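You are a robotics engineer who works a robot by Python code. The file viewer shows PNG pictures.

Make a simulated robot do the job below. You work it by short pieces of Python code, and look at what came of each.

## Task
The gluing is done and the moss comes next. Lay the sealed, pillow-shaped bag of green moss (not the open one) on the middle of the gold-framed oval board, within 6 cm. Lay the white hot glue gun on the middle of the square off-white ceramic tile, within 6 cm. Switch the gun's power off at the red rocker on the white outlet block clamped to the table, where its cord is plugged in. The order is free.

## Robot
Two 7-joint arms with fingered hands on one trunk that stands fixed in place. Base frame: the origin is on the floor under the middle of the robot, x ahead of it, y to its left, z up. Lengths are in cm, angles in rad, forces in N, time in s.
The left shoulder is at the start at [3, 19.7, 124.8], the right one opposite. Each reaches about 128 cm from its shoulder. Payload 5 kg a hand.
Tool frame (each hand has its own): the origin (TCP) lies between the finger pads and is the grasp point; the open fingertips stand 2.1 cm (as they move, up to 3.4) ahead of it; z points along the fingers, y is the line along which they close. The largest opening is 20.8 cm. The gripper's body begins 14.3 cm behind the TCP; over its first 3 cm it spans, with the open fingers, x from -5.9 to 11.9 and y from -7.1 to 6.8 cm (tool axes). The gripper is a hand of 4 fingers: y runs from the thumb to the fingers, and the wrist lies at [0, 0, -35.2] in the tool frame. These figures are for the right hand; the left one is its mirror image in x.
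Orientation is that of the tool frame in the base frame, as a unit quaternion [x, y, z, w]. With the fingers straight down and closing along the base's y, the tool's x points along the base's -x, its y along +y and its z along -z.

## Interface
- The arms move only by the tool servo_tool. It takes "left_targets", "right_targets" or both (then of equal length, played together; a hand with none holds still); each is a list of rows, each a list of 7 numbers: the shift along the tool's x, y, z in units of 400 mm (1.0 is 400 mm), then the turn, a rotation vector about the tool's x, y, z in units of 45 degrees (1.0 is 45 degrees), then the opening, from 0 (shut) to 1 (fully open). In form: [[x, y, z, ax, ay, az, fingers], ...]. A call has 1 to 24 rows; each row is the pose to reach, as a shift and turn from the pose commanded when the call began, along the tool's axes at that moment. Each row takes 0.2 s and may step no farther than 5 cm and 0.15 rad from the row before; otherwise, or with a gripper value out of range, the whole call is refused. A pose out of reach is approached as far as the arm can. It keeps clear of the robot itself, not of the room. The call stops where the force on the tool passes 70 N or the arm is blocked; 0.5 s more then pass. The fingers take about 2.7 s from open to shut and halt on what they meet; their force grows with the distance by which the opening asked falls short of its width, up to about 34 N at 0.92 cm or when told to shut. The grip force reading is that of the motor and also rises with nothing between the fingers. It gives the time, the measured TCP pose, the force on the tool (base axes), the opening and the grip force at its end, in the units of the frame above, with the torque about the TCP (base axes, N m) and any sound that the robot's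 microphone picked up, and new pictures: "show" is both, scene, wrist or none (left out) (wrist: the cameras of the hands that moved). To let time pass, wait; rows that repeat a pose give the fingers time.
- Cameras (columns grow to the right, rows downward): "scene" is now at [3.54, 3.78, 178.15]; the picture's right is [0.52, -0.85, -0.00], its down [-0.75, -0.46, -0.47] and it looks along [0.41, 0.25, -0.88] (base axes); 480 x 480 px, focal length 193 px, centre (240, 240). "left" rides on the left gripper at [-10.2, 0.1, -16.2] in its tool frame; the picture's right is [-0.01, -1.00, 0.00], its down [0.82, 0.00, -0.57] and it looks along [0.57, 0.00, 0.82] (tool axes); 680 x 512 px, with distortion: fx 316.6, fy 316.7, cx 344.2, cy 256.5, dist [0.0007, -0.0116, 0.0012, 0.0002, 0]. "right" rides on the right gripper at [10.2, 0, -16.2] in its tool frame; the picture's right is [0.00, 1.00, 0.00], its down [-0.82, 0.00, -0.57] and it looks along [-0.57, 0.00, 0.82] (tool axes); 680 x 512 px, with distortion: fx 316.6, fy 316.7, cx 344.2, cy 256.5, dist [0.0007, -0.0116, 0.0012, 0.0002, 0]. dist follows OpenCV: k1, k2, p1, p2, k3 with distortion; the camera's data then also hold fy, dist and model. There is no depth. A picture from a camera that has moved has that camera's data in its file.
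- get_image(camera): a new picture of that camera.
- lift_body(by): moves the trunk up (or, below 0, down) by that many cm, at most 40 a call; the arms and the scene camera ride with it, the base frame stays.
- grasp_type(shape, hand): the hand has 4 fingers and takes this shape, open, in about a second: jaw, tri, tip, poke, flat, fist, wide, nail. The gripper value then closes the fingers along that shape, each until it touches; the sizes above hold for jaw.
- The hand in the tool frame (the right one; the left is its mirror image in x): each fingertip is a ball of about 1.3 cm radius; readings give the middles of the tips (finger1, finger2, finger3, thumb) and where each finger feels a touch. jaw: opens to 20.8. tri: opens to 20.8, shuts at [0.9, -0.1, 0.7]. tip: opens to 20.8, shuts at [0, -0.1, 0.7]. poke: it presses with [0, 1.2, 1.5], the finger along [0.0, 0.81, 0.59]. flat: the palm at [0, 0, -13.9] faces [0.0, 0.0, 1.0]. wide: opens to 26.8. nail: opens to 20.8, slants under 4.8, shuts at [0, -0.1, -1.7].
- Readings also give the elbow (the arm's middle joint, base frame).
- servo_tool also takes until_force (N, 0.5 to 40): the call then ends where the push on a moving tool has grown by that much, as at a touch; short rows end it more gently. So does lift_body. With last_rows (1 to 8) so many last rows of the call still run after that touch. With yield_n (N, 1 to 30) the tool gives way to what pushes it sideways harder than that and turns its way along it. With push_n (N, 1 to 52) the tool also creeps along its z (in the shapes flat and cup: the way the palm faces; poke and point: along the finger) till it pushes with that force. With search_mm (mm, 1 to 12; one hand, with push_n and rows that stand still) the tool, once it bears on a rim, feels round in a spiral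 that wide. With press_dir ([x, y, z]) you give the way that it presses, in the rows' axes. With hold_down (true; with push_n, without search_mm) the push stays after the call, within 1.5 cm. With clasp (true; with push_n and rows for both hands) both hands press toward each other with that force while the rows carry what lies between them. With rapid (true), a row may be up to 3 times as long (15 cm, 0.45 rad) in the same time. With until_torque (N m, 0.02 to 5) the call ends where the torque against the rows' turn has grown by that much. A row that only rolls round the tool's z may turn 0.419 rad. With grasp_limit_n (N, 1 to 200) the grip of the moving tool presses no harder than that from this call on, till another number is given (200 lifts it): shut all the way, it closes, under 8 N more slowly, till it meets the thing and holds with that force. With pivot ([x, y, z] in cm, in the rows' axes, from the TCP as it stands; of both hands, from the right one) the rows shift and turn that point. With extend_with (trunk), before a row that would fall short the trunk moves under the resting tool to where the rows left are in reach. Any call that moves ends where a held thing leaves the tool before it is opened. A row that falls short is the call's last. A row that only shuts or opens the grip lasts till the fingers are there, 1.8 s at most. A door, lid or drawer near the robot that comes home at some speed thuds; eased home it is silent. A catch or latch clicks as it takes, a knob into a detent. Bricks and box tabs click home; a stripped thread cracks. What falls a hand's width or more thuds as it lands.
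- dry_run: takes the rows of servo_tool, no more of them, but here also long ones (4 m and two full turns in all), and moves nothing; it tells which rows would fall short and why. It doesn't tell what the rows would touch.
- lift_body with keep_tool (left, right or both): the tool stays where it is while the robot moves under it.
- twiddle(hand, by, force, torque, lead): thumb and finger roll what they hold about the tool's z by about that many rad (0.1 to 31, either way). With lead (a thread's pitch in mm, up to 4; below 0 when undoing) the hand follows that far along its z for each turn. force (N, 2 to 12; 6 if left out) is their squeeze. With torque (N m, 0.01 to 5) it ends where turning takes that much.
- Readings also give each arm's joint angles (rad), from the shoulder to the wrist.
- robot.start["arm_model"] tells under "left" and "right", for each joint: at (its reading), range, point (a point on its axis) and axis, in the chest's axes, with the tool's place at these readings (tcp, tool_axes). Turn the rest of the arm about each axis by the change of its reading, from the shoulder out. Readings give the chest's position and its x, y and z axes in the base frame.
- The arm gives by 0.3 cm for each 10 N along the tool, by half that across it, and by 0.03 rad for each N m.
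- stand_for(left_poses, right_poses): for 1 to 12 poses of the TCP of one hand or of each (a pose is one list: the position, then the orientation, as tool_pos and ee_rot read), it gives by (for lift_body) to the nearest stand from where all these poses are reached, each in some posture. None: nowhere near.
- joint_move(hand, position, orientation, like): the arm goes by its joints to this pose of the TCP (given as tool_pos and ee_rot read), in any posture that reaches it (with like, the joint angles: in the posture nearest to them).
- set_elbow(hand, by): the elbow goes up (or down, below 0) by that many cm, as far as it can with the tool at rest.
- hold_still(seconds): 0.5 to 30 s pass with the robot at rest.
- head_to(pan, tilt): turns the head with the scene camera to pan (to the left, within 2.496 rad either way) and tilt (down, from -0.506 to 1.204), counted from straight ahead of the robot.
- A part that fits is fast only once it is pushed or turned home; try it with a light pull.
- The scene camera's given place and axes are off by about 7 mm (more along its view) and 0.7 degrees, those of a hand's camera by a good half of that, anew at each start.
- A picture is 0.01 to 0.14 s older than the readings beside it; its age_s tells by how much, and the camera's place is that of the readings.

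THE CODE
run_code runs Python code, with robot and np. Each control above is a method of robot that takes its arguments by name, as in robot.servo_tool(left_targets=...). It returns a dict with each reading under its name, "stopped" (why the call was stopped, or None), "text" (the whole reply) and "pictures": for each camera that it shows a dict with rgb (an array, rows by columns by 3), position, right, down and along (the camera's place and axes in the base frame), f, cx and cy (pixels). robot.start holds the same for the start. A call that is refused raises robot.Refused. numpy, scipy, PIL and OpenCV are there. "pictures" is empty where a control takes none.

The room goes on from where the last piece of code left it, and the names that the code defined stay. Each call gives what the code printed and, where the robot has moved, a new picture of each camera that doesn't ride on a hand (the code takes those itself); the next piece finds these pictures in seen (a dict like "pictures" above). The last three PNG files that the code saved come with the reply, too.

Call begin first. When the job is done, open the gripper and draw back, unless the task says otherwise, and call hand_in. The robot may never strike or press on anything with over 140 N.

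Request:
begin()

```text
The code runs in /workdir/runs/start0.
time: 0.0
left_tool_pos: [51.98, 70.8, 106.22]
left_ee_rot: [0.0, 1.0, -0.001, -0.001]
left_contact_force: [0.0, -0.4, 0.4]
left_ft_torque: [-0.01, 0.01, -0.02]
left_opening: 20.78
left_grasp_force: 0.1
left_shape: jaw
left_fingertips: [[-3.69, 11.66, 0.84], [-0.04, 11.76, 0.76], [3.72, 11.64, 0.82], [0.02, -11.98, 0.6]]
left_joint angles: [0.534, 0.368, -0.241, 1.527, -0.195, 1.021, 0.904]
left_elbow: [20.84, 45.5, 161.28]
right_tool_pos: [73.51, -37.55, 111.47]
right_ee_rot: [0.0, 1.0, -0.001, -0.001]
right_contact_force: [-0.8, 0.1, -0.6]
right_ft_torque: [0.01, 0.0, -0.01]
right_opening: 20.78
right_grasp_force: 0.1
right_shape: jaw
right_fingertips: [[3.76, 11.55, 0.91], [-0.03, 11.61, 0.88], [-3.72, 11.54, 0.95], [0.0, -11.9, 0.59]]
right_joint angles: [0.012, 0.536, -0.18, 1.412, -0.278, 1.154, -1.628]
right_elbow: [31.24, -33.98, 160.97]
trunk travel left (down, up): [-10.0, 39.0]
chest position: [0.41, 0.1, 124.48]
chest axes: [[1.0, 0.0004, -0.0037], [-0.0004, 1.0, -0.0011], [0.0037, 0.0011, 1.0]]
head pan, tilt: [0.546, 1.073]
at 0 s; pictures: scene
```

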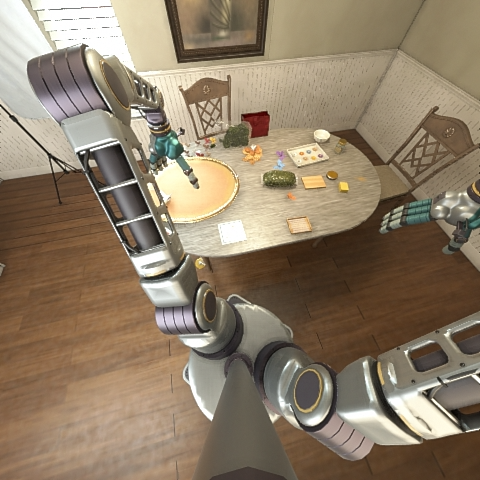

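```python
from PIL import Image
import numpy as np, cv2
print(robot.start.keys())
print(robot.start['arm_model'])
def save(p,name,scale=1,crop=None):
    im=Image.fromarray(p['rgb'])
    if crop: im=im.crop(crop)
    if scale!=1: im=im.resize((int(im.width*scale),int(im.height*scale)),Image.LANCZOS)
    im.save(name)
pics={}
for c in ['scene','left','right']:
    r=robot.get_image(camera=c)
    pics[c]=r['pictures'][c]
    print({k:v for k,v in pics[c].items() if k!='rgb'})
save(pics['scene'],'s.png',4,(120,80,400,300))
save(pics['left'],'l.png',1.5)
save(pics['right'],'r.png',1.5)
```

```text
dict_keys(['stopped', 'text', 'time', 'left_tool_pos', 'left_ee_rot', 'left_contact_force', 'left_ft_torque', 'left_opening', 'left_grasp_force', 'left_shape', 'left_fingertips', 'left_joint angles', 'left_elbow', 'right_tool_pos', 'right_ee_rot', 'right_contact_force', 'right_ft_torque', 'right_opening', 'right_grasp_force', 'right_shape', 'right_fingertips', 'right_joint angles', 'right_elbow', 'trunk travel left (down, up)', 'chest position', 'chest axes', 'head pan, tilt', 'pictures', 'arm_model'])
{'left': {'at': [0.53477, 0.36879, -0.24068, 1.52664, -0.19495, 1.02032, 0.90391], 'range': [[-2.25147, 2.25147], [-1.46608, 2.05949], [-2.56563, 2.56563], [0.03491, 2.56563], [-2.86234, 2.86234], [-2.00713, 2.00713], [-3.00197, 3.00197]], 'point': [[2.6, 13.46, -16.52], [2.54, 19.55, 0.2], [6.95, 26.6, 11.9], [20.08, 45.25, 36.8], [30.78, 54.73, 33.09], [50.99, 70.59, 17.53], [51.03, 70.6, 10.53]], 'axis': [[-0.0035, 0.3418, 0.9398], [-0.5086, 0.8085, -0.296], [-0.3072, -0.4915, -0.8149], [-0.6857, 0.7081, -0.1686], [-0.6728, -0.5281, 0.5181], [-0.6189, 0.7855, -0.003], [-0.0064, -0.0012, 1.0]], 'slides': [False, False, False, False, False, False, False], 'tcp': [51.21, 70.63, -17.69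], 'tool_axes': [[-1.0, -0.0004, -0.0064], [-0.0004, 1.0, 0.0012], [0.0064, 0.0012, -1.0]]}, 'right': {'at': [0.01222, 0.53617, -0.17907, 1.4118, -0.27786, 1.15366, -1.62804], 'range': [[-2.25147, 2.25147], [-1.46608, 2.05949], [-2.56563, 2.56563], [0.03491, 2.56563], [-2.86234, 2.86234], [-2.00713, 2.00713], [-3.00197, 3.00197]], 'point': [[2.6, -13.71, -16.55], [2.54, -19.83, 0.16], [9.83, -24.16, 11.74], [30.48, -34.27, 36.46], [45.0, -36.28, 34.62], [72.49, -37.84, 22.62], [72.53, -37.83, 15.62]], 'axis': [[0.0035, 0.344, -0.939], [0.011, 0.9389, 0.344], [0.5079, -0.3016, 0.8069], [0.1642, 0.9534, 0.2529], [0.9154, -0.0517, -0.3993], [0.0571, 0.9984, 0.0016], [0.0064, 0.0012, -1.0]], 'slides': [False, False, False, False, False, False, False], 'tcp': [72.71, -37.79, -12.59], 'tool_axes': [[-1.0, 0.0, -0.0064], [0.0, 1.0, 0.0012], [0.0064, 0.0012, -1.0]]}}
{'position': array([  3.54,   3.78, 178.15]), 'right': array([ 0.5193, -0.8546, -0.0009]), 'down': array([-0.7525, -0.4567, -0.4746]), 'along': array([ 0.4051,  0.2471, -0.8802]), 'f': 193.1, 'cx': 240.0, 'cy': 240.0, 'age_s': 0.032}
{'position': array([ 62.23,  71.01, 122.33]), 'right': array([ 6.3e-03, -1.0e+00,  4.0e-04]), 'down': array([-0.8197, -0.0049,  0.5726]), 'along': array([-0.5726, -0.004 , -0.8197]), 'f': 316.6, 'cx': 344.2, 'cy': 256.5, 'fy': 316.7, 'dist': array([ 0.0007, -0.0116,  0.0012,  0.0002,  0.    ]), 'model': 'radial', 'age_s': 0.043}
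{'position': array([ 63.2 , -37.43, 127.65]), 'right': array([ 0.005 ,  1.    , -0.0013]), 'down': array([ 0.822 , -0.0035,  0.5695]), 'along': array([ 0.5695, -0.0039, -0.822 ]), 'f': 316.6, 'cx': 344.2, 'cy': 256.5, 'fy': 316.7, 'dist': array([ 0.0007, -0.0116,  0.0012,  0.0002,  0.    ]), 'model': 'radial', 'age_s': 0.047}
at 0 s; pictures: s.png, l.png, r.png
```

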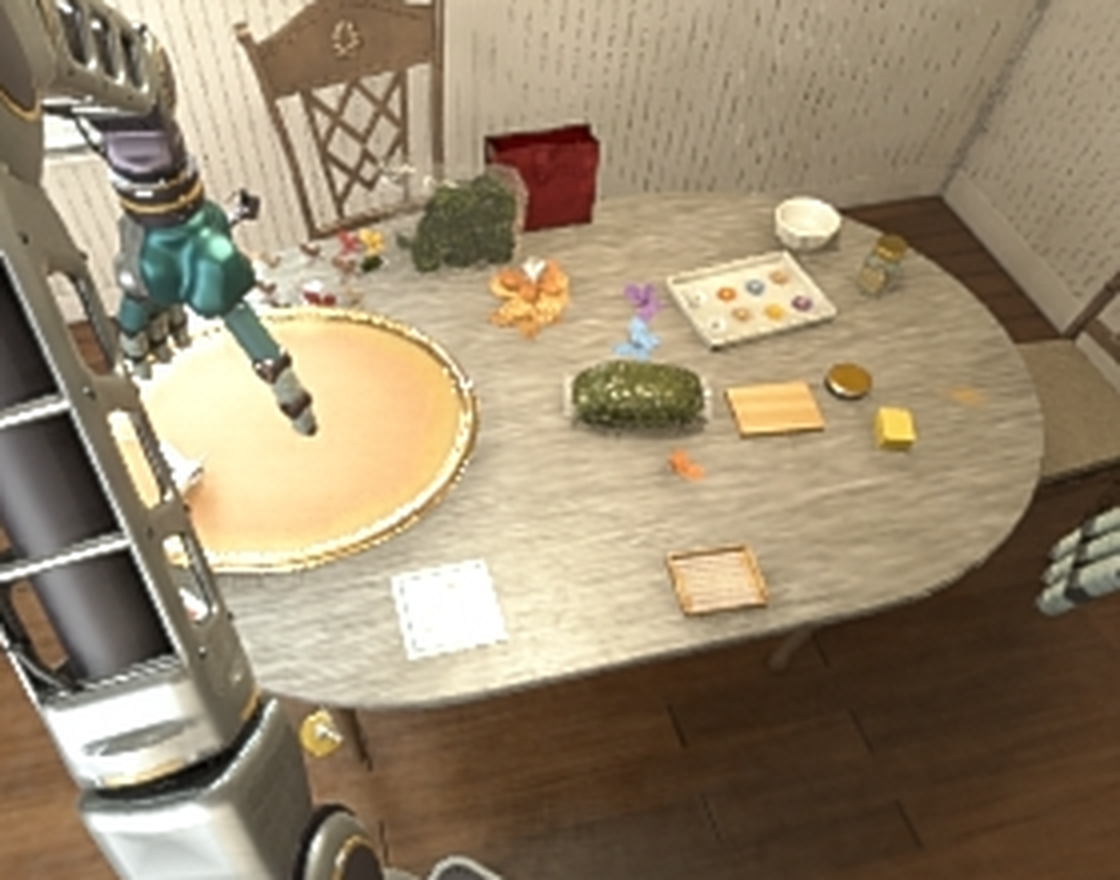

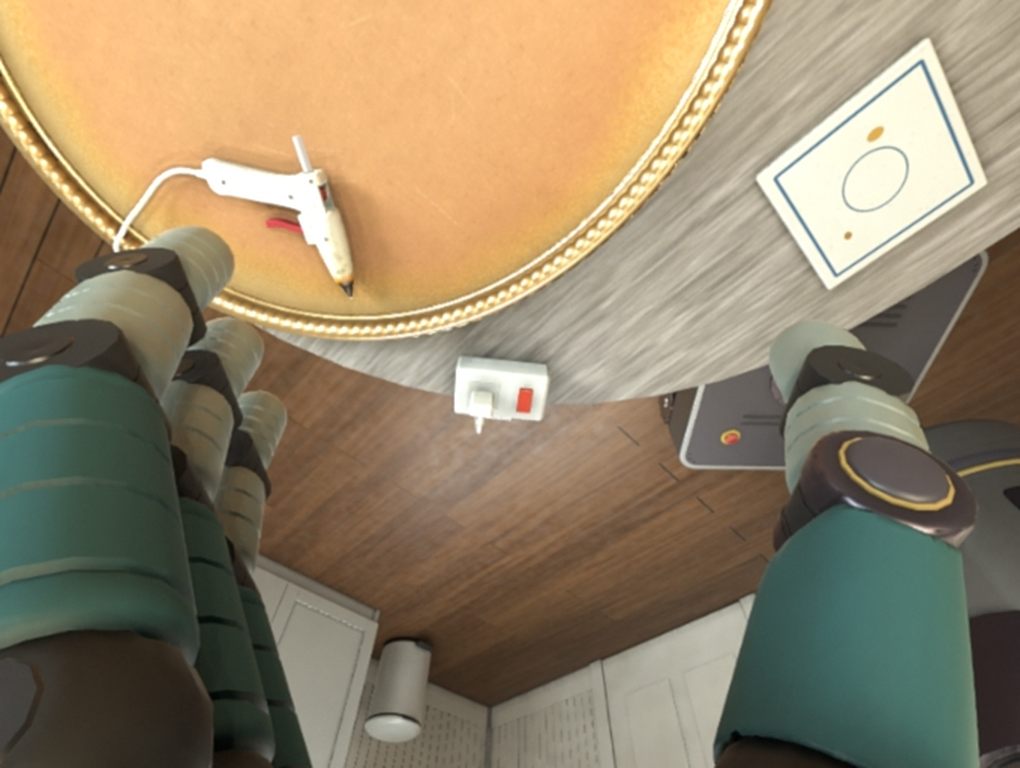

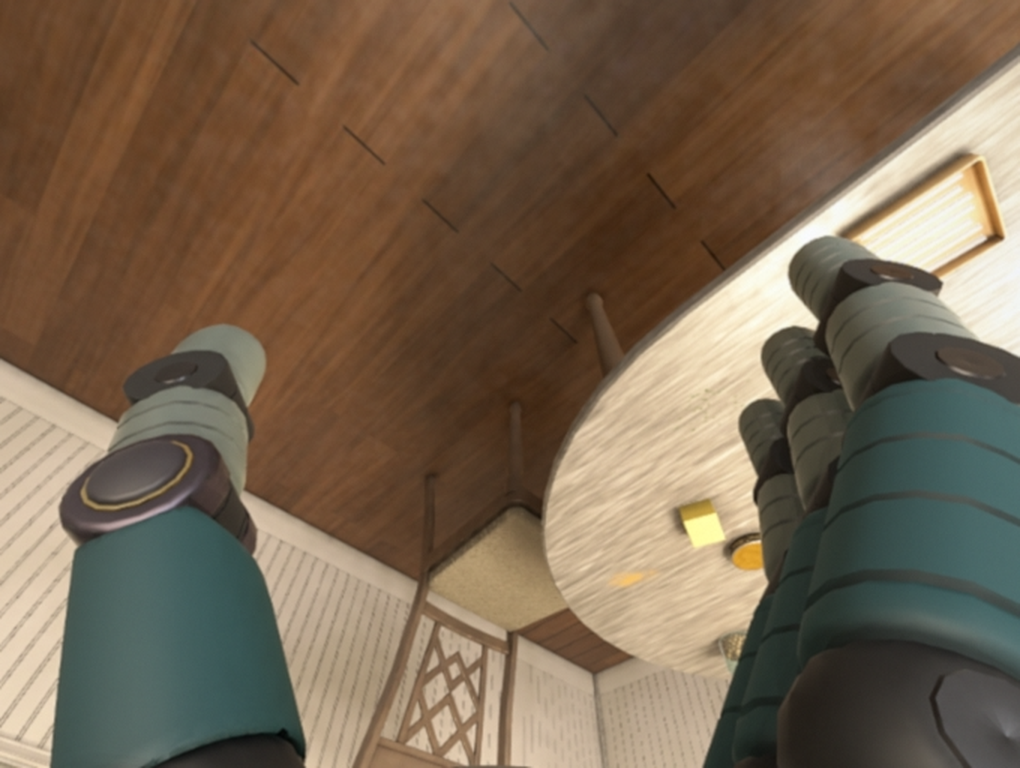

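```python
from scipy.spatial.transform import Rotation as Rot
def ray(p,u,v):
    if 'dist' in p:
        K=np.array([[p['f'],0,p['cx']],[0,p['fy'],p['cy']],[0,0,1]])
        x,y=cv2.undistortPoints(np.array([[[u,v]]],float),K,np.array(p['dist'],float))[0,0]
    else:
        x,y=(u-p['cx'])/p['f'],(v-p['cy'])/p['f']
    d=p['right']*x+p['down']*y+p['along']
    return np.array(p['position'],float),d/np.linalg.norm(d)
def onz(p,u,v,z):
    o,d=ray(p,u,v); return o+d*(z-o[2])/d[2]
def tri(*obs):
    A=np.zeros((3,3));b=np.zeros(3);rs=[]
    for p,u,v in obs:
        o,d=ray(p,u,v);M=np.eye(3)-np.outer(d,d);A+=M;b+=M@o;rs.append((o,M))
    X=np.linalg.solve(A,b)
    return X,[round(float(np.linalg.norm(M@(X-o))),2) for o,M in rs]
def proj(p,X):
    d=np.array(X,float)-p['position']
    c=np.array([d@p['right'],d@p['down'],d@p['along']])
    if 'dist' in p:
        K=np.array([[p['f'],0,p['cx']],[0,p['fy'],p['cy']],[0,0,1]])
        return cv2.projectPoints(c[None],np.zeros(3),np.zeros(3),K,np.array(p['dist'],float))[0][0,0]
    return np.array([p['cx']+p['f']*c[0]/c[2],p['cy']+p['f']*c[1]/c[2]])
np.set_printoptions(precision=2,suppress=True)
S=pics['scene'];L=pics['left']
sc=[(391,577),(484,560),(507,638),(410,659)]
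lc=[(757,178),(928,39),(987,182),(830,289)]
for a,b in zip(sc,lc):
    print(tri((S,120+a[0]/4,80+a[1]/4),(L,b[0]/1.5,b[1]/1.5)))
def ortho(p,z,x0,x1,y0,y1,res=10):
    # top view: up = +x, left = +y
    xs=np.arange(x1,x0,-1/res);ys=np.arange(y1,y0,-1/res)
    X,Y=np.meshgrid(xs,ys,indexing='ij')
    d=np.stack([X,Y,np.full_like(X,z)],-1)-p['position']
    cx,cy,cz=d@p['right'],d@p['down'],d@p['along']
    x=cx/cz;y=cy/cz
    if 'dist' in p:
        k1,k2,p1,p2,k3=p['dist'];r2=x*x+y*y;f=1+k1*r2+k2*r2*r2
        x,y=x*f+2*p1*x*y+p2*(r2+2*x*x),y*f+p1*(r2+2*y*y)+2*p2*x*y
        u=p['cx']+p['f']*x;v=p['cy']+p['fy']*y
        u[r2>3]=-1
    else:
        u=p['cx']+p['f']*x;v=p['cy']+p['f']*y
    u[cz<=0]=-1
    im=cv2.remap(np.ascontiguousarray(p['rgb']),u.astype('f4'),v.astype('f4'),cv2.INTER_CUBIC)
    return im
def grid(im,x0,x1,y0,y1,res,step=10):
    im=im.copy()
    for x in np.arange(np.ceil(x0/step)*step,x1,step):
        r=int(round((x1-x)*res));cv2.line(im,(0,r),(im.shape[1],r),(0,120,255),1);cv2.putText(im,f'x{x:g}',(2,r-2),0,0.45,(255,0,0),1)
    for y in np.arange(np.ceil(y0/step)*step,y1,step):
        c=int(round((y1-y)*res));cv2.line(im,(c,0),(c,im.shape[0]),(0,120,255),1);cv2.putText(im,f'y{y:g}',(c+2,12),0,0.45,(255,0,0),1)
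    return im
def top(p,z,box,res,name,step=10):
    im=ortho(p,z,*box,res=res)
    if step: im=grid(im,*box,res,step)
    Image.fromarray(im).save(name)
```

```text
(array([52.89, 49.62, 76.85]), [0.46, 0.46])
(array([63.37, 38.98, 76.76]), [0.55, 0.55])
(array([52.95, 28.67, 77.09]), [0.54, 0.54])
(array([42.41, 39.07, 77.  ]), [0.43, 0.43])
at 0 s; pictures: none, as the robot has not moved
```

```python
top(S,77,(20,150,-40,130),6,'s.png')
top(L,77.5,(20,85,25,115),12,'l.png')
save(L,'l2.png',5,(60,70,260,220))
```

```text
at 0 s; pictures: s.png, l.png, l2.png
```

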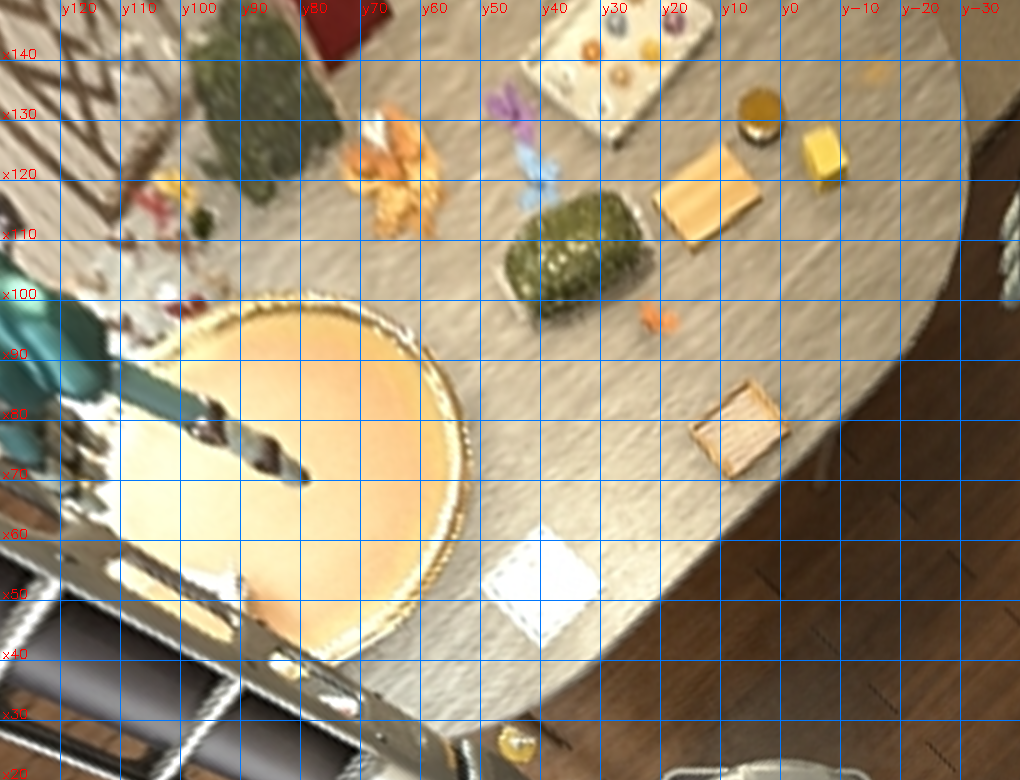

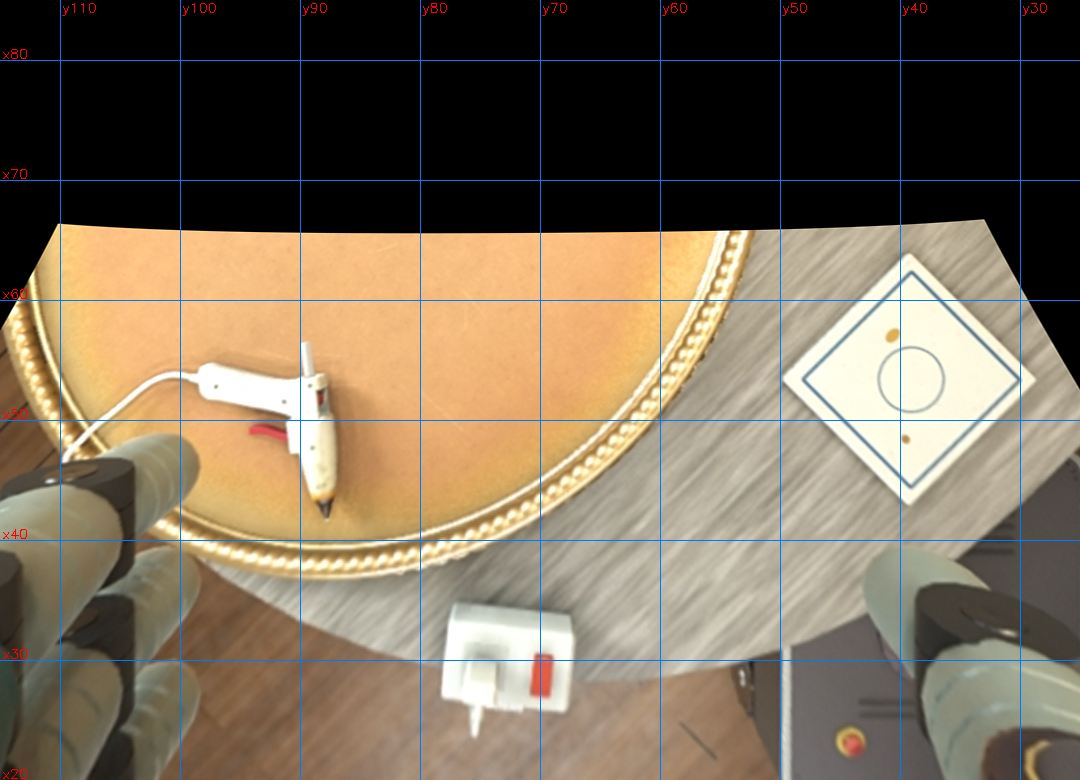

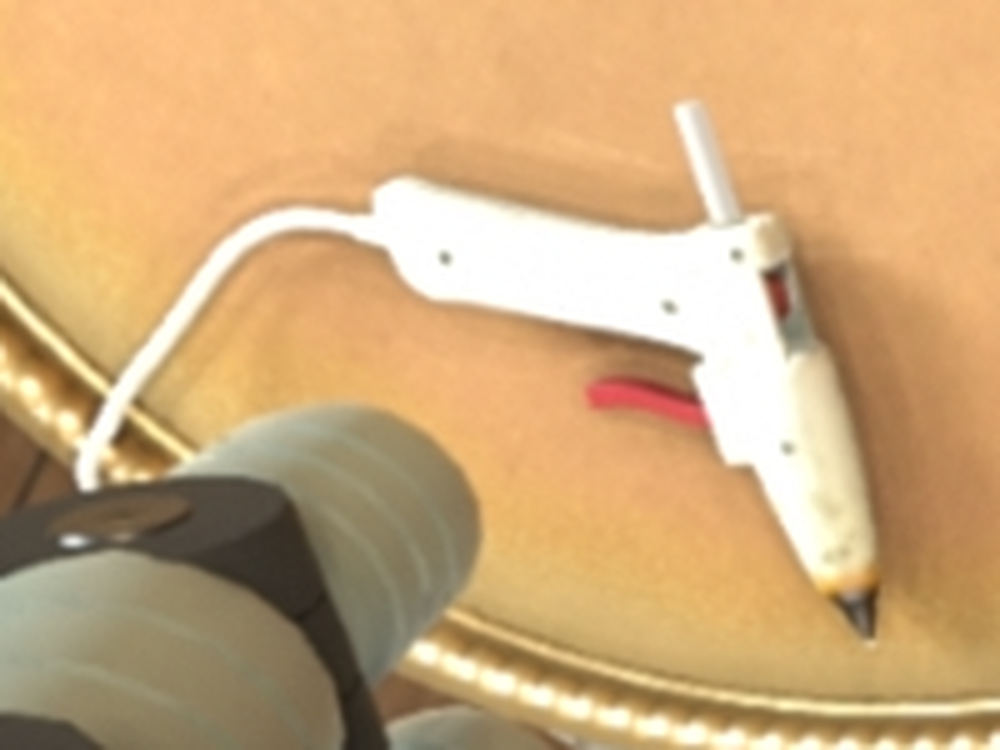

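```python
last={'r':robot.start}
grip={'left':1.0,'right':1.0}
def upd(r):
    if 'left_tool_pos' in r: last['r']=r
    return r
def pose(h):
    r=last['r'];return np.array(r[h+'_tool_pos'],float),Rot.from_quat(r[h+'_ee_rot'])
def rows_to(h,P,R=None,g=None,step=3.5,astep=0.11,hold=0):
    p0,R0=pose(h)
    if R is None: R=R0
    if P is None: P=p0
    if g is None: g=grip[h]
    d=R0.inv().apply(np.array(P,float)-p0);rv=(R0.inv()*R).as_rotvec()
    n=max(1,int(np.ceil(max(np.linalg.norm(d)/step,np.linalg.norm(rv)/astep))))
    rows=[list(d*k/n/40)+list(rv*k/n/(np.pi/4))+[g] for k in range(1,n+1)]
    return [[float(x) for x in r] for r in rows+[rows[-1]]*hold]
def rep(r,h):
    print(f"t={r['time']} stop={r['stopped']} pos={r[h+'_tool_pos']} q={r[h+'_ee_rot']} F={r[h+'_contact_force']} T={r[h+'_ft_torque']} open={r[h+'_opening']} gf={r[h+'_grasp_force']} elbow={r[h+'_elbow']}")
    known=set(robot.start.keys())
    for k in r:
        if k not in known: print('   ',k,':',r[k])
def go(h,P=None,R=None,g=None,step=3.5,astep=0.11,hold=0,quiet=False,**kw):
    if g is not None: grip[h]=g
    if R is None: R=pose(h)[1]
    if P is None: P=pose(h)[0]
    for it in range(8):
        rows=rows_to(h,P,R,g,step,astep,hold)
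        more=len(rows)>24
        r=upd(robot.servo_tool(**{h+'_targets':rows[:24]},**kw))
        if r['stopped'] or not more: break
    if not quiet or r['stopped']: rep(r,h)
    return r
def dry(h,P,R=None):
    r=robot.dry_run(**{h+'_targets':rows_to(h,P,R,step=8,astep=0.3)});print(r['text'])
def down(yaw):
    # fingers straight down; yaw (deg) about base z from the start orientation (tool y = base y)
    return Rot.from_euler('z',yaw,degrees=True)*Rot.from_quat([0,1,0,0])
def pic(c):
    return robot.get_image(camera=c)['pictures'][c]
print(robot.start['text'][:100])
dry('left',[45,95,110],down(0))
r=go('left',[45,95,110],down(0))
L2=pic('left');save(L2,'l.png',1.5)
```

```text
time: 0.0
left_tool_pos: [51.98, 70.8, 106.22]
left_ee_rot: [0.0, 1.0, -0.001, -0.001]
left_contact_
every row is in reach
left fingertips at the last pose, as now bent (base frame): [[48.6, 106.6, 109.5], [44.9, 106.6, 109.5], [41.2, 106.6, 109.5], [44.9, 82.9, 109.6]]
t=2.2 stop=None pos=[44.97, 94.82, 109.96] q=[-0.001, 1.0, -0.003, 0.0] F=[-0.4, 0.2, 0.5] T=[0.05, 0.02, 0.0] open=20.78 gf=0.0 elbow=[22.63, 56.32, 148.7]
    left joints allow a turn about the tool's z of : [3.665, -2.618]
at 2 s; pictures: scene, l.png
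```

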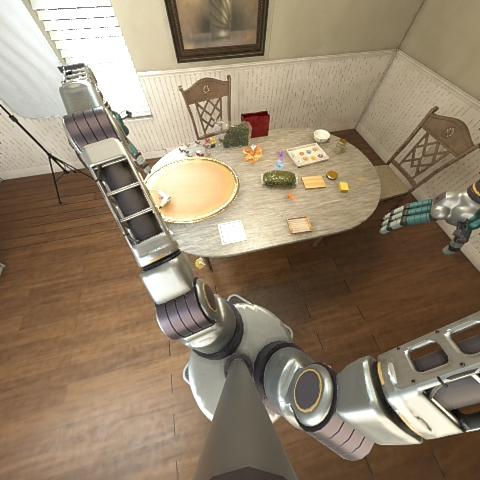

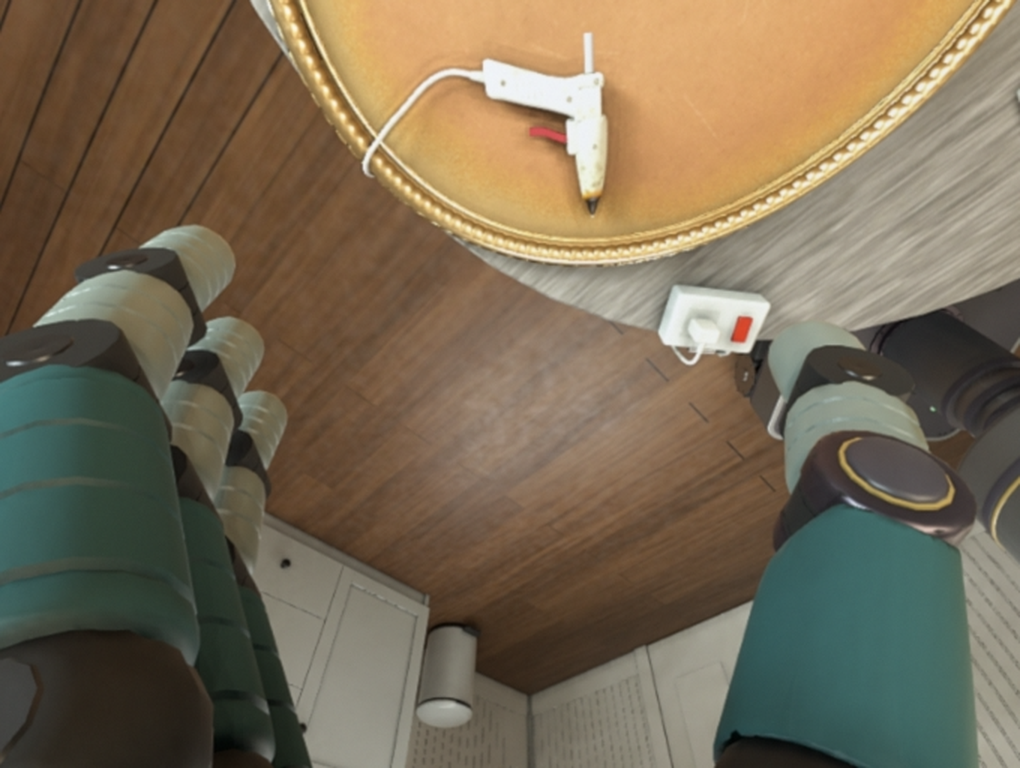

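```python
print(onz(S,60,195,0),onz(S,75,178,0))
print('nozzle',tri((L,350/1.5,296/1.5),(L2,592/1.5,215/1.5)))
print('stick',tri((L,297/1.5,137/1.5),(L2,588/1.5,33/1.5)))
print('trig',tri((L,268/1.5,222/1.5),(L2,531/1.5,131/1.5)))
print('rocker',tri((L,524.5/1.5,400/1.5),(L2,741.5/1.5,329/1.5)))
dry('left',[5,100,105],down(140))
dry('left',[5,100,105],down(-190))
```

```text
[ 25.88 270.31   0.  ] [ 53.28 279.19   0.  ]
nozzle (array([42.23, 87.36, 78.63]), [0.13, 0.13])
stick (array([56.53, 89.04, 78.64]), [0.01, 0.01])
trig (array([49.47, 93.49, 78.49]), [0.09, 0.09])
rocker (array([30.34, 69.84, 79.83]), [0.11, 0.11])
every row is in reach
left fingertips at the last pose, as now bent (base frame): [[-5.4, 93.7, 104.4], [-2.6, 91.3, 104.4], [0.2, 88.9, 104.3], [12.7, 109.4, 104.7]]
every row is in reach
left fingertips at the last pose, as now bent (base frame): [[-0.8, 89.4, 104.3], [2.9, 88.7, 104.3], [6.5, 88.1, 104.3], [7.0, 112.0, 104.7]]
at 2 s; pictures: scene
```

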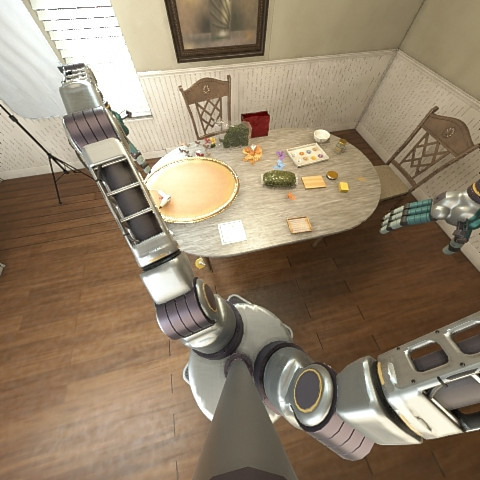

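```python
r=go('left',[0,105,100],down(135),step=4.5,astep=0.13)
L3=pic('left');save(L3,'l.png',1.5)
print(r['left_joint angles'])
```

```text
t=6.7 stop=None pos=[0.14, 105.51, 100.19] q=[0.924, -0.382, 0.0, -0.002] F=[-0.3, -0.2, 0.2] T=[0.01, 0.03, 0.03] open=20.78 gf=0.1 elbow=[8.69, 62.81, 145.06]
    left joints allow a turn about the tool's z of : [5.411, -1.047]
[1.33, 0.703, -0.616, 0.932, 0.476, 1.257, 2.101]
at 7 s; pictures: scene, l.png
```

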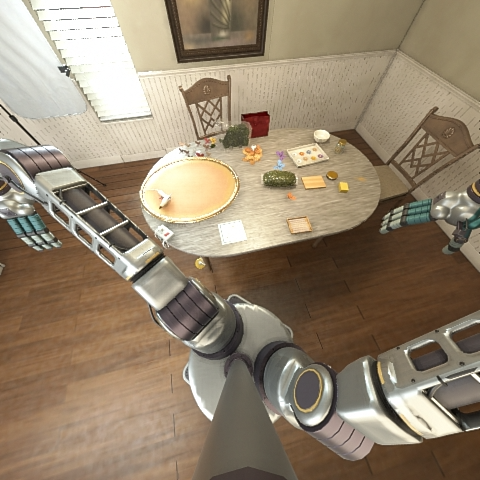

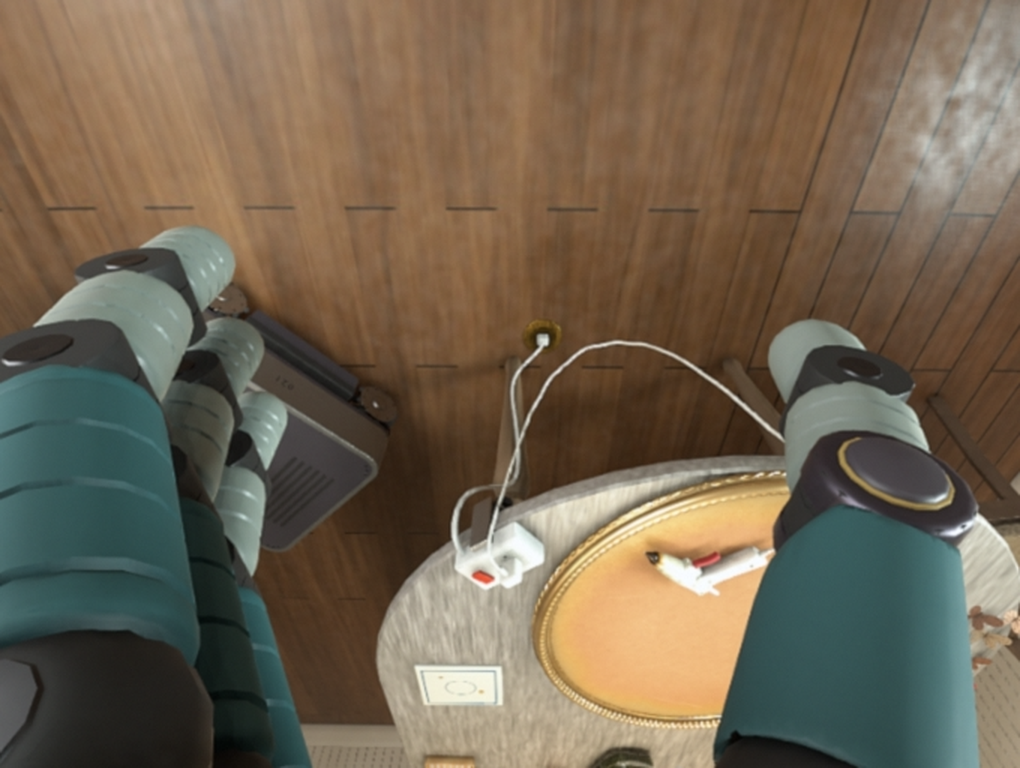

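```python
S0=seen['scene']
top(S0,77.5,(20,150,-40,130),6,'s.png')
r=go('left',[24,84,94],down(85),step=4,astep=0.13)
L4=pic('left');save(L4,'l.png',1.5)
u,v=proj(L4,[30.3,69.8,79.8]);print(u,v)
save(L4,'l2.png',6,(int(u-80),int(v-70),int(u+80),int(v+70)))
```

```text
t=9.7 stop=None pos=[23.66, 84.0, 94.12] q=[-0.675, 0.738, 0.002, 0.002] F=[0.2, 0.2, 0.0] T=[0.02, 0.01, 0.0] open=20.78 gf=0.0 elbow=[16.0, 50.97, 158.86]
    left joints allow a turn about the tool's z of : [5.585, -1.92]
407.95620038552806 274.8975679950961
at 10 s; pictures: scene, s.png, l.png, l2.png
```

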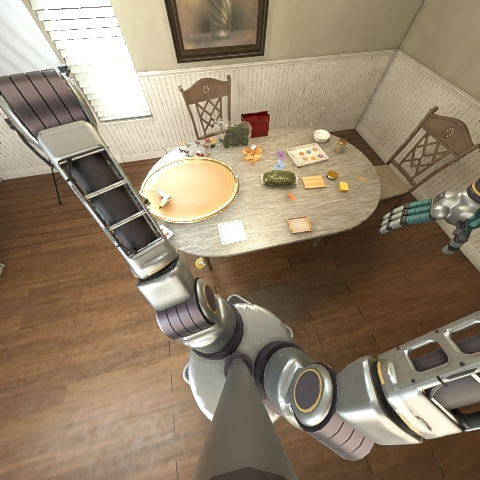

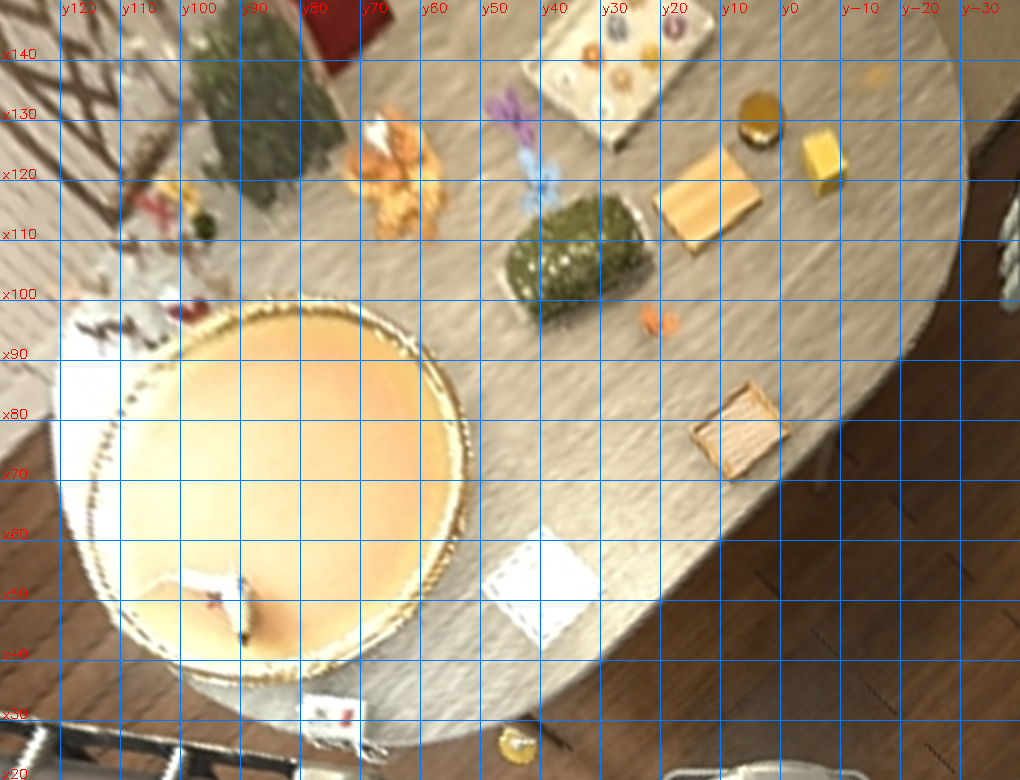

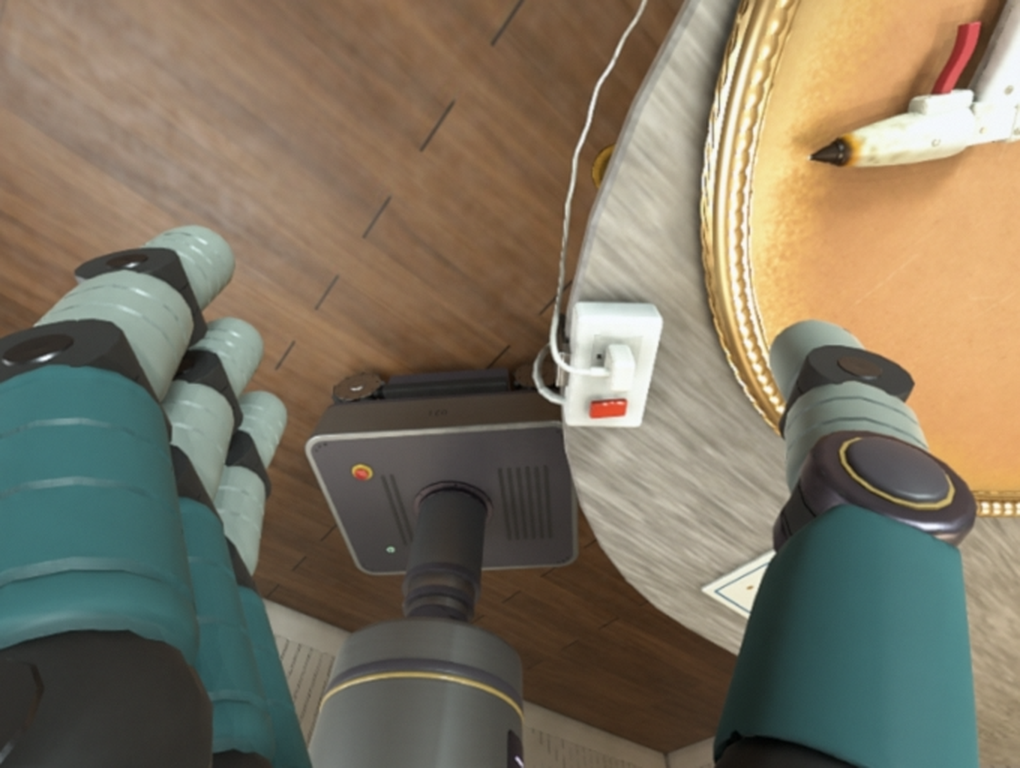

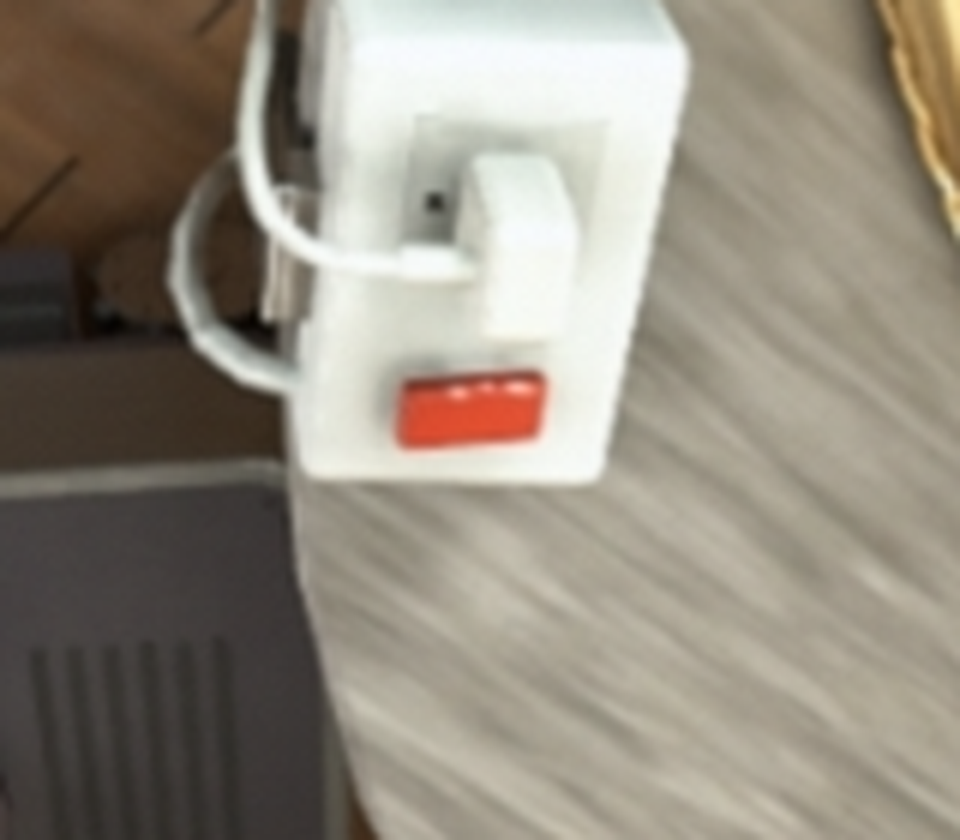

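```python
r=go('left',[26,70,92],down(-5),step=4,astep=0.13)
L5=pic('left')
r=go('left',[31,58,90],down(-95),step=4,astep=0.13)
L6=pic('left')
def zoom(p,X,name,w=60,s=8):
    u,v=proj(p,X);u0,v0=int(u-w),int(v-w);print(name,'origin',u0,v0,'scale',s)
    save(p,name,s,(u0,v0,u0+2*w,v0+2*w));return u0,v0
o5=zoom(L5,[30.3,69.8,79.8],'a.png');o6=zoom(L6,[30.3,69.8,79.8],'b.png');save(L6,'l.png',1.5)
```

```text
t=12.9 stop=None pos=[25.91, 69.83, 91.99] q=[0.044, 0.999, -0.002, -0.001] F=[-0.3, 0.0, -0.8] T=[0.05, 0.0, -0.01] open=20.78 gf=0.1 elbow=[11.51, 47.24, 163.15]
    left joints allow a turn about the tool's z of : [4.363, -3.665]
t=16.0 stop=None pos=[31.11, 57.95, 90.02] q=[0.738, 0.675, 0.002, -0.002] F=[0.1, 1.4, 0.1] T=[-0.02, -0.01, 0.02] open=20.78 gf=0.0 elbow=[11.82, 46.45, 163.85]
    left joints allow a turn about the tool's z of : [2.967, -5.061]
a.png origin 278 60 scale 8
b.png origin 300 223 scale 8
at 16 s; pictures: scene, a.png, b.png, l.png
```

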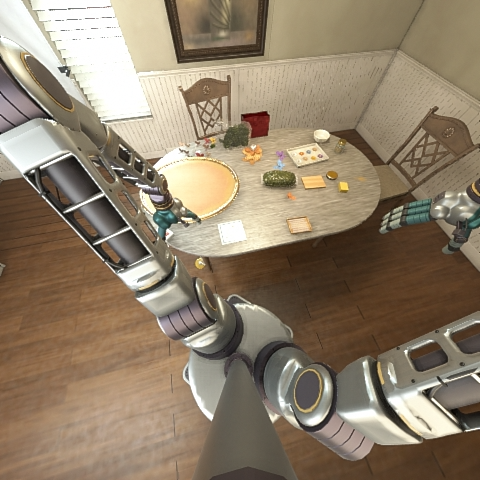

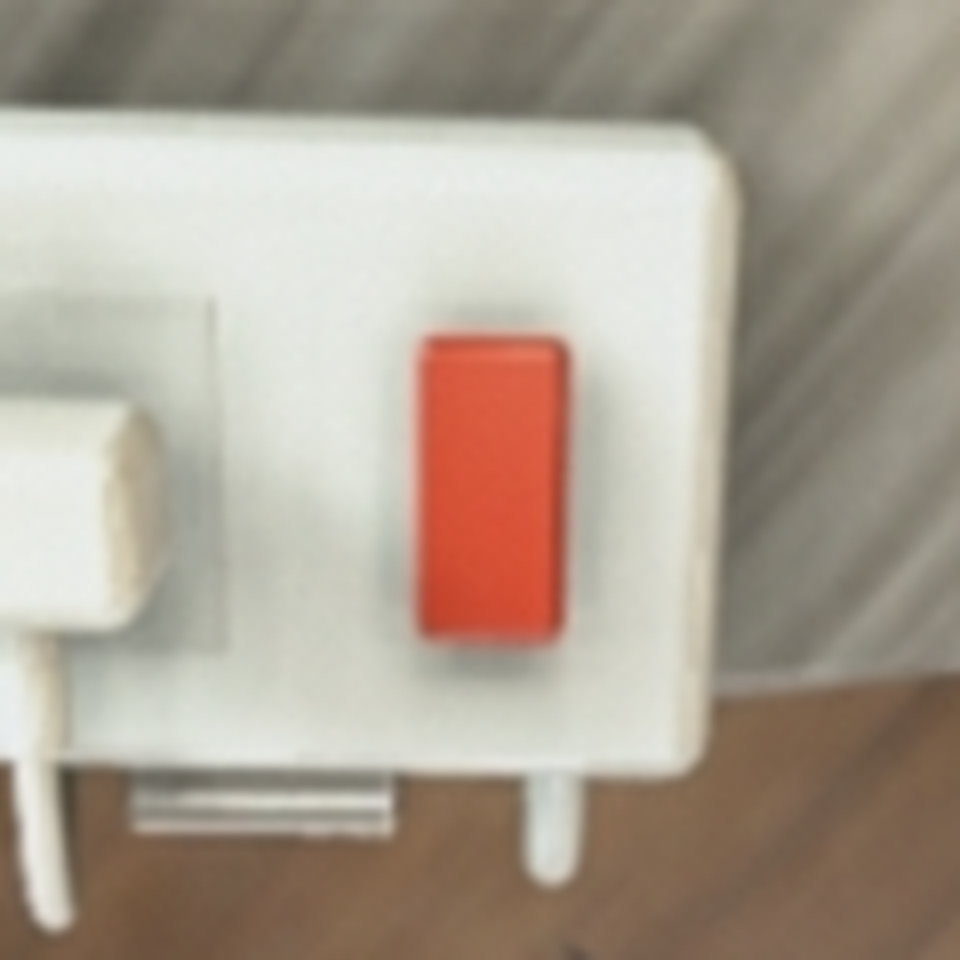

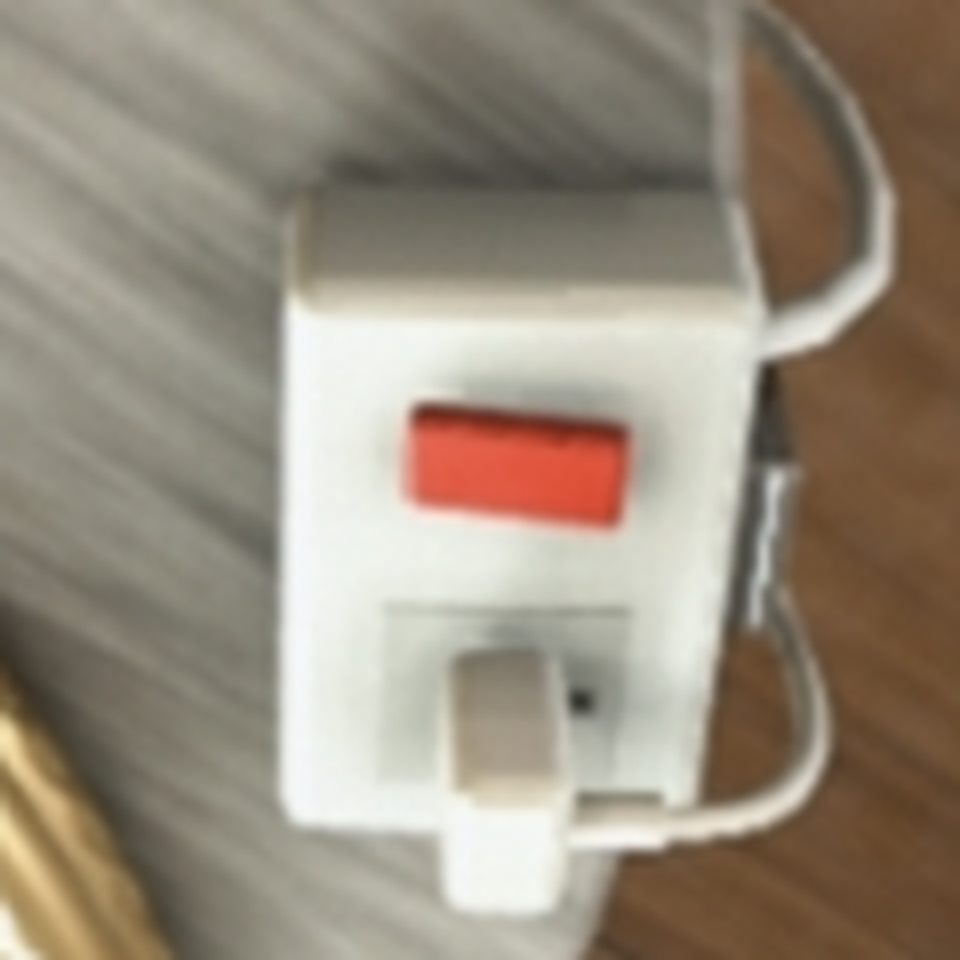

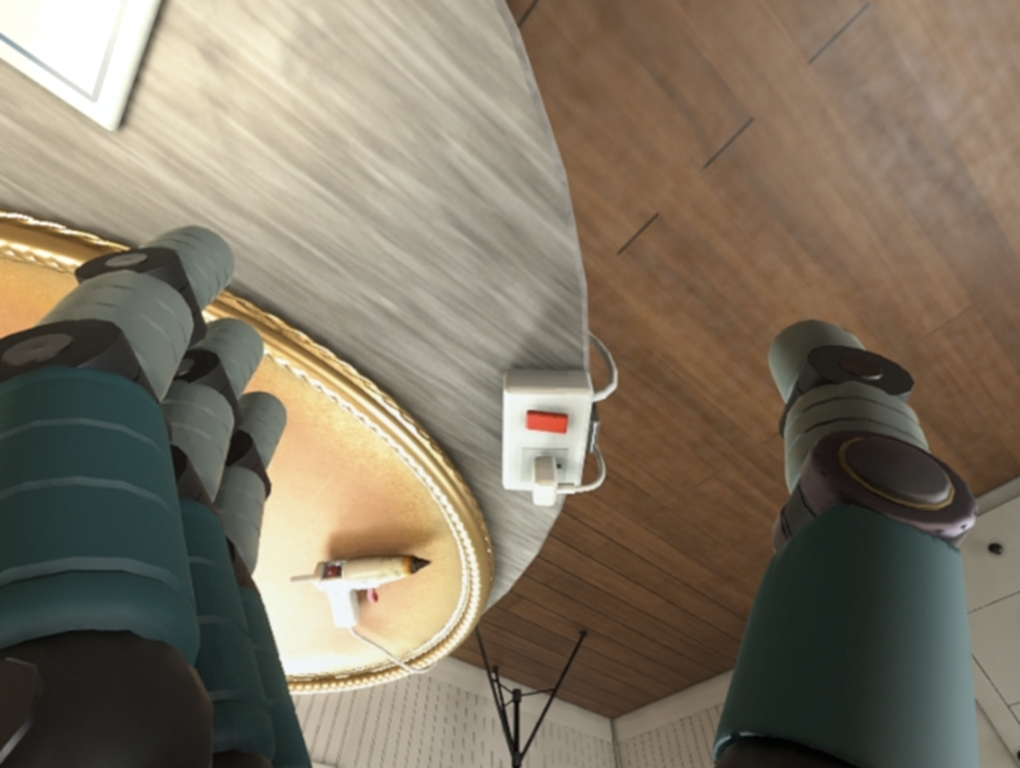

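```python
def px(o,s,a): return (o[0]+a[0]/s-0.5,o[1]+a[1]/s-0.5)
o4=(327,204)
cs={'+x+y':[(420,358),(407,505),(545,382)],'+x-y':[(565,360),(410,425),(540,440)],'-x+y':[(418,640),(622,530),(402,390)],'-x-y':[(560,643),(628,447),(398,449)]}
for k,(a,b,c) in cs.items():
    print(k,tri((L5,*px(o5,8,a)),(L6,*px(o6,8,b)),(L4,*px(o4,6,c))))
print('plug top',tri((L6,*px(o6,8,(503,855))),(L4,*px(o4,6,(527,280)))))
r=go('left',[28,66,96],down(-95))
r=upd(robot.grasp_type(shape='poke',hand='left'));print(r['text'])
L7=pic('left');save(L7,'l.png',1.5)
```

```text
+x+y (array([31.5 , 70.45, 79.27]), [0.04, 0.03, 0.02])
+x-y (array([31.39, 68.98, 79.34]), [0.06, 0.07, 0.07])
-x+y (array([28.63, 70.78, 79.63]), [0.16, 0.11, 0.06])
-x-y (array([28.52, 69.27, 79.67]), [0.14, 0.11, 0.05])
plug top (array([30.5 , 74.77, 81.86]), [0.0, 0.0])
t=17.0 stop=None pos=[27.98, 65.87, 95.96] q=[0.738, 0.675, -0.001, 0.004] F=[-0.4, 0.3, -0.1] T=[0.02, 0.05, 0.06] open=20.78 gf=0.1 elbow=[8.64, 44.87, 165.38]
    left joints allow a turn about the tool's z of : [2.269, -4.014]
time: 18.6
left_tool_pos: [27.97, 65.84, 95.96]
left_ee_rot: [0.737, 0.676, 0.0, 0.0]
left_contact_force: [0.1, 0.3, 0.0]
left_ft_torque: [0.01, 0.03, 0.04]
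left_opening: 0.01
left_grasp_force: 0.0
left_shape: poke
left_fingertips: [[-3.73, 1.35, -4.94], [-0.04, 1.82, -4.89], [3.67, 1.3, -4.9], [-0.05, 0.46, 0.48]]
left_joint angles: [1.087, 0.14, 0.061, 2.117, -0.326, 0.606, -0.871]
left_elbow: [8.41, 44.86, 165.24]
right_tool_pos: [73.56, -37.59, 111.38]
right_ee_rot: [0.0, 1.0, -0.001, -0.001]
right_contact_force: [0.7, -0.2, 0.1]
right_ft_torque: [0.0, -0.02, 0.01]
right_opening: 20.78
right_grasp_force: 0.1
right_shape: jaw
right_fingertips: [[3.76, 11.55, 0.91], [-0.03, 11.61, 0.88], [-3.72, 11.54, 0.95], [0.0, -11.9, 0.59]]
right_joint angles: [0.012, 0.539, -0.178, 1.408, -0.279, 1.155, -1.627]
right_elbow: [31.32, -34.19, 161.07]
trunk travel left (down, up): [-10.0, 39.0]
chest position: [0.37, 0.21, 124.65]
chest axes: [[1.0, 0.0, -0.0029], [0.0, 1.0, -0.0009], [0.0029, 0.0009, 1.0]]
head pan, tilt: [0.546, 1.073]
at 19 s; pictures: scene, l.png
```

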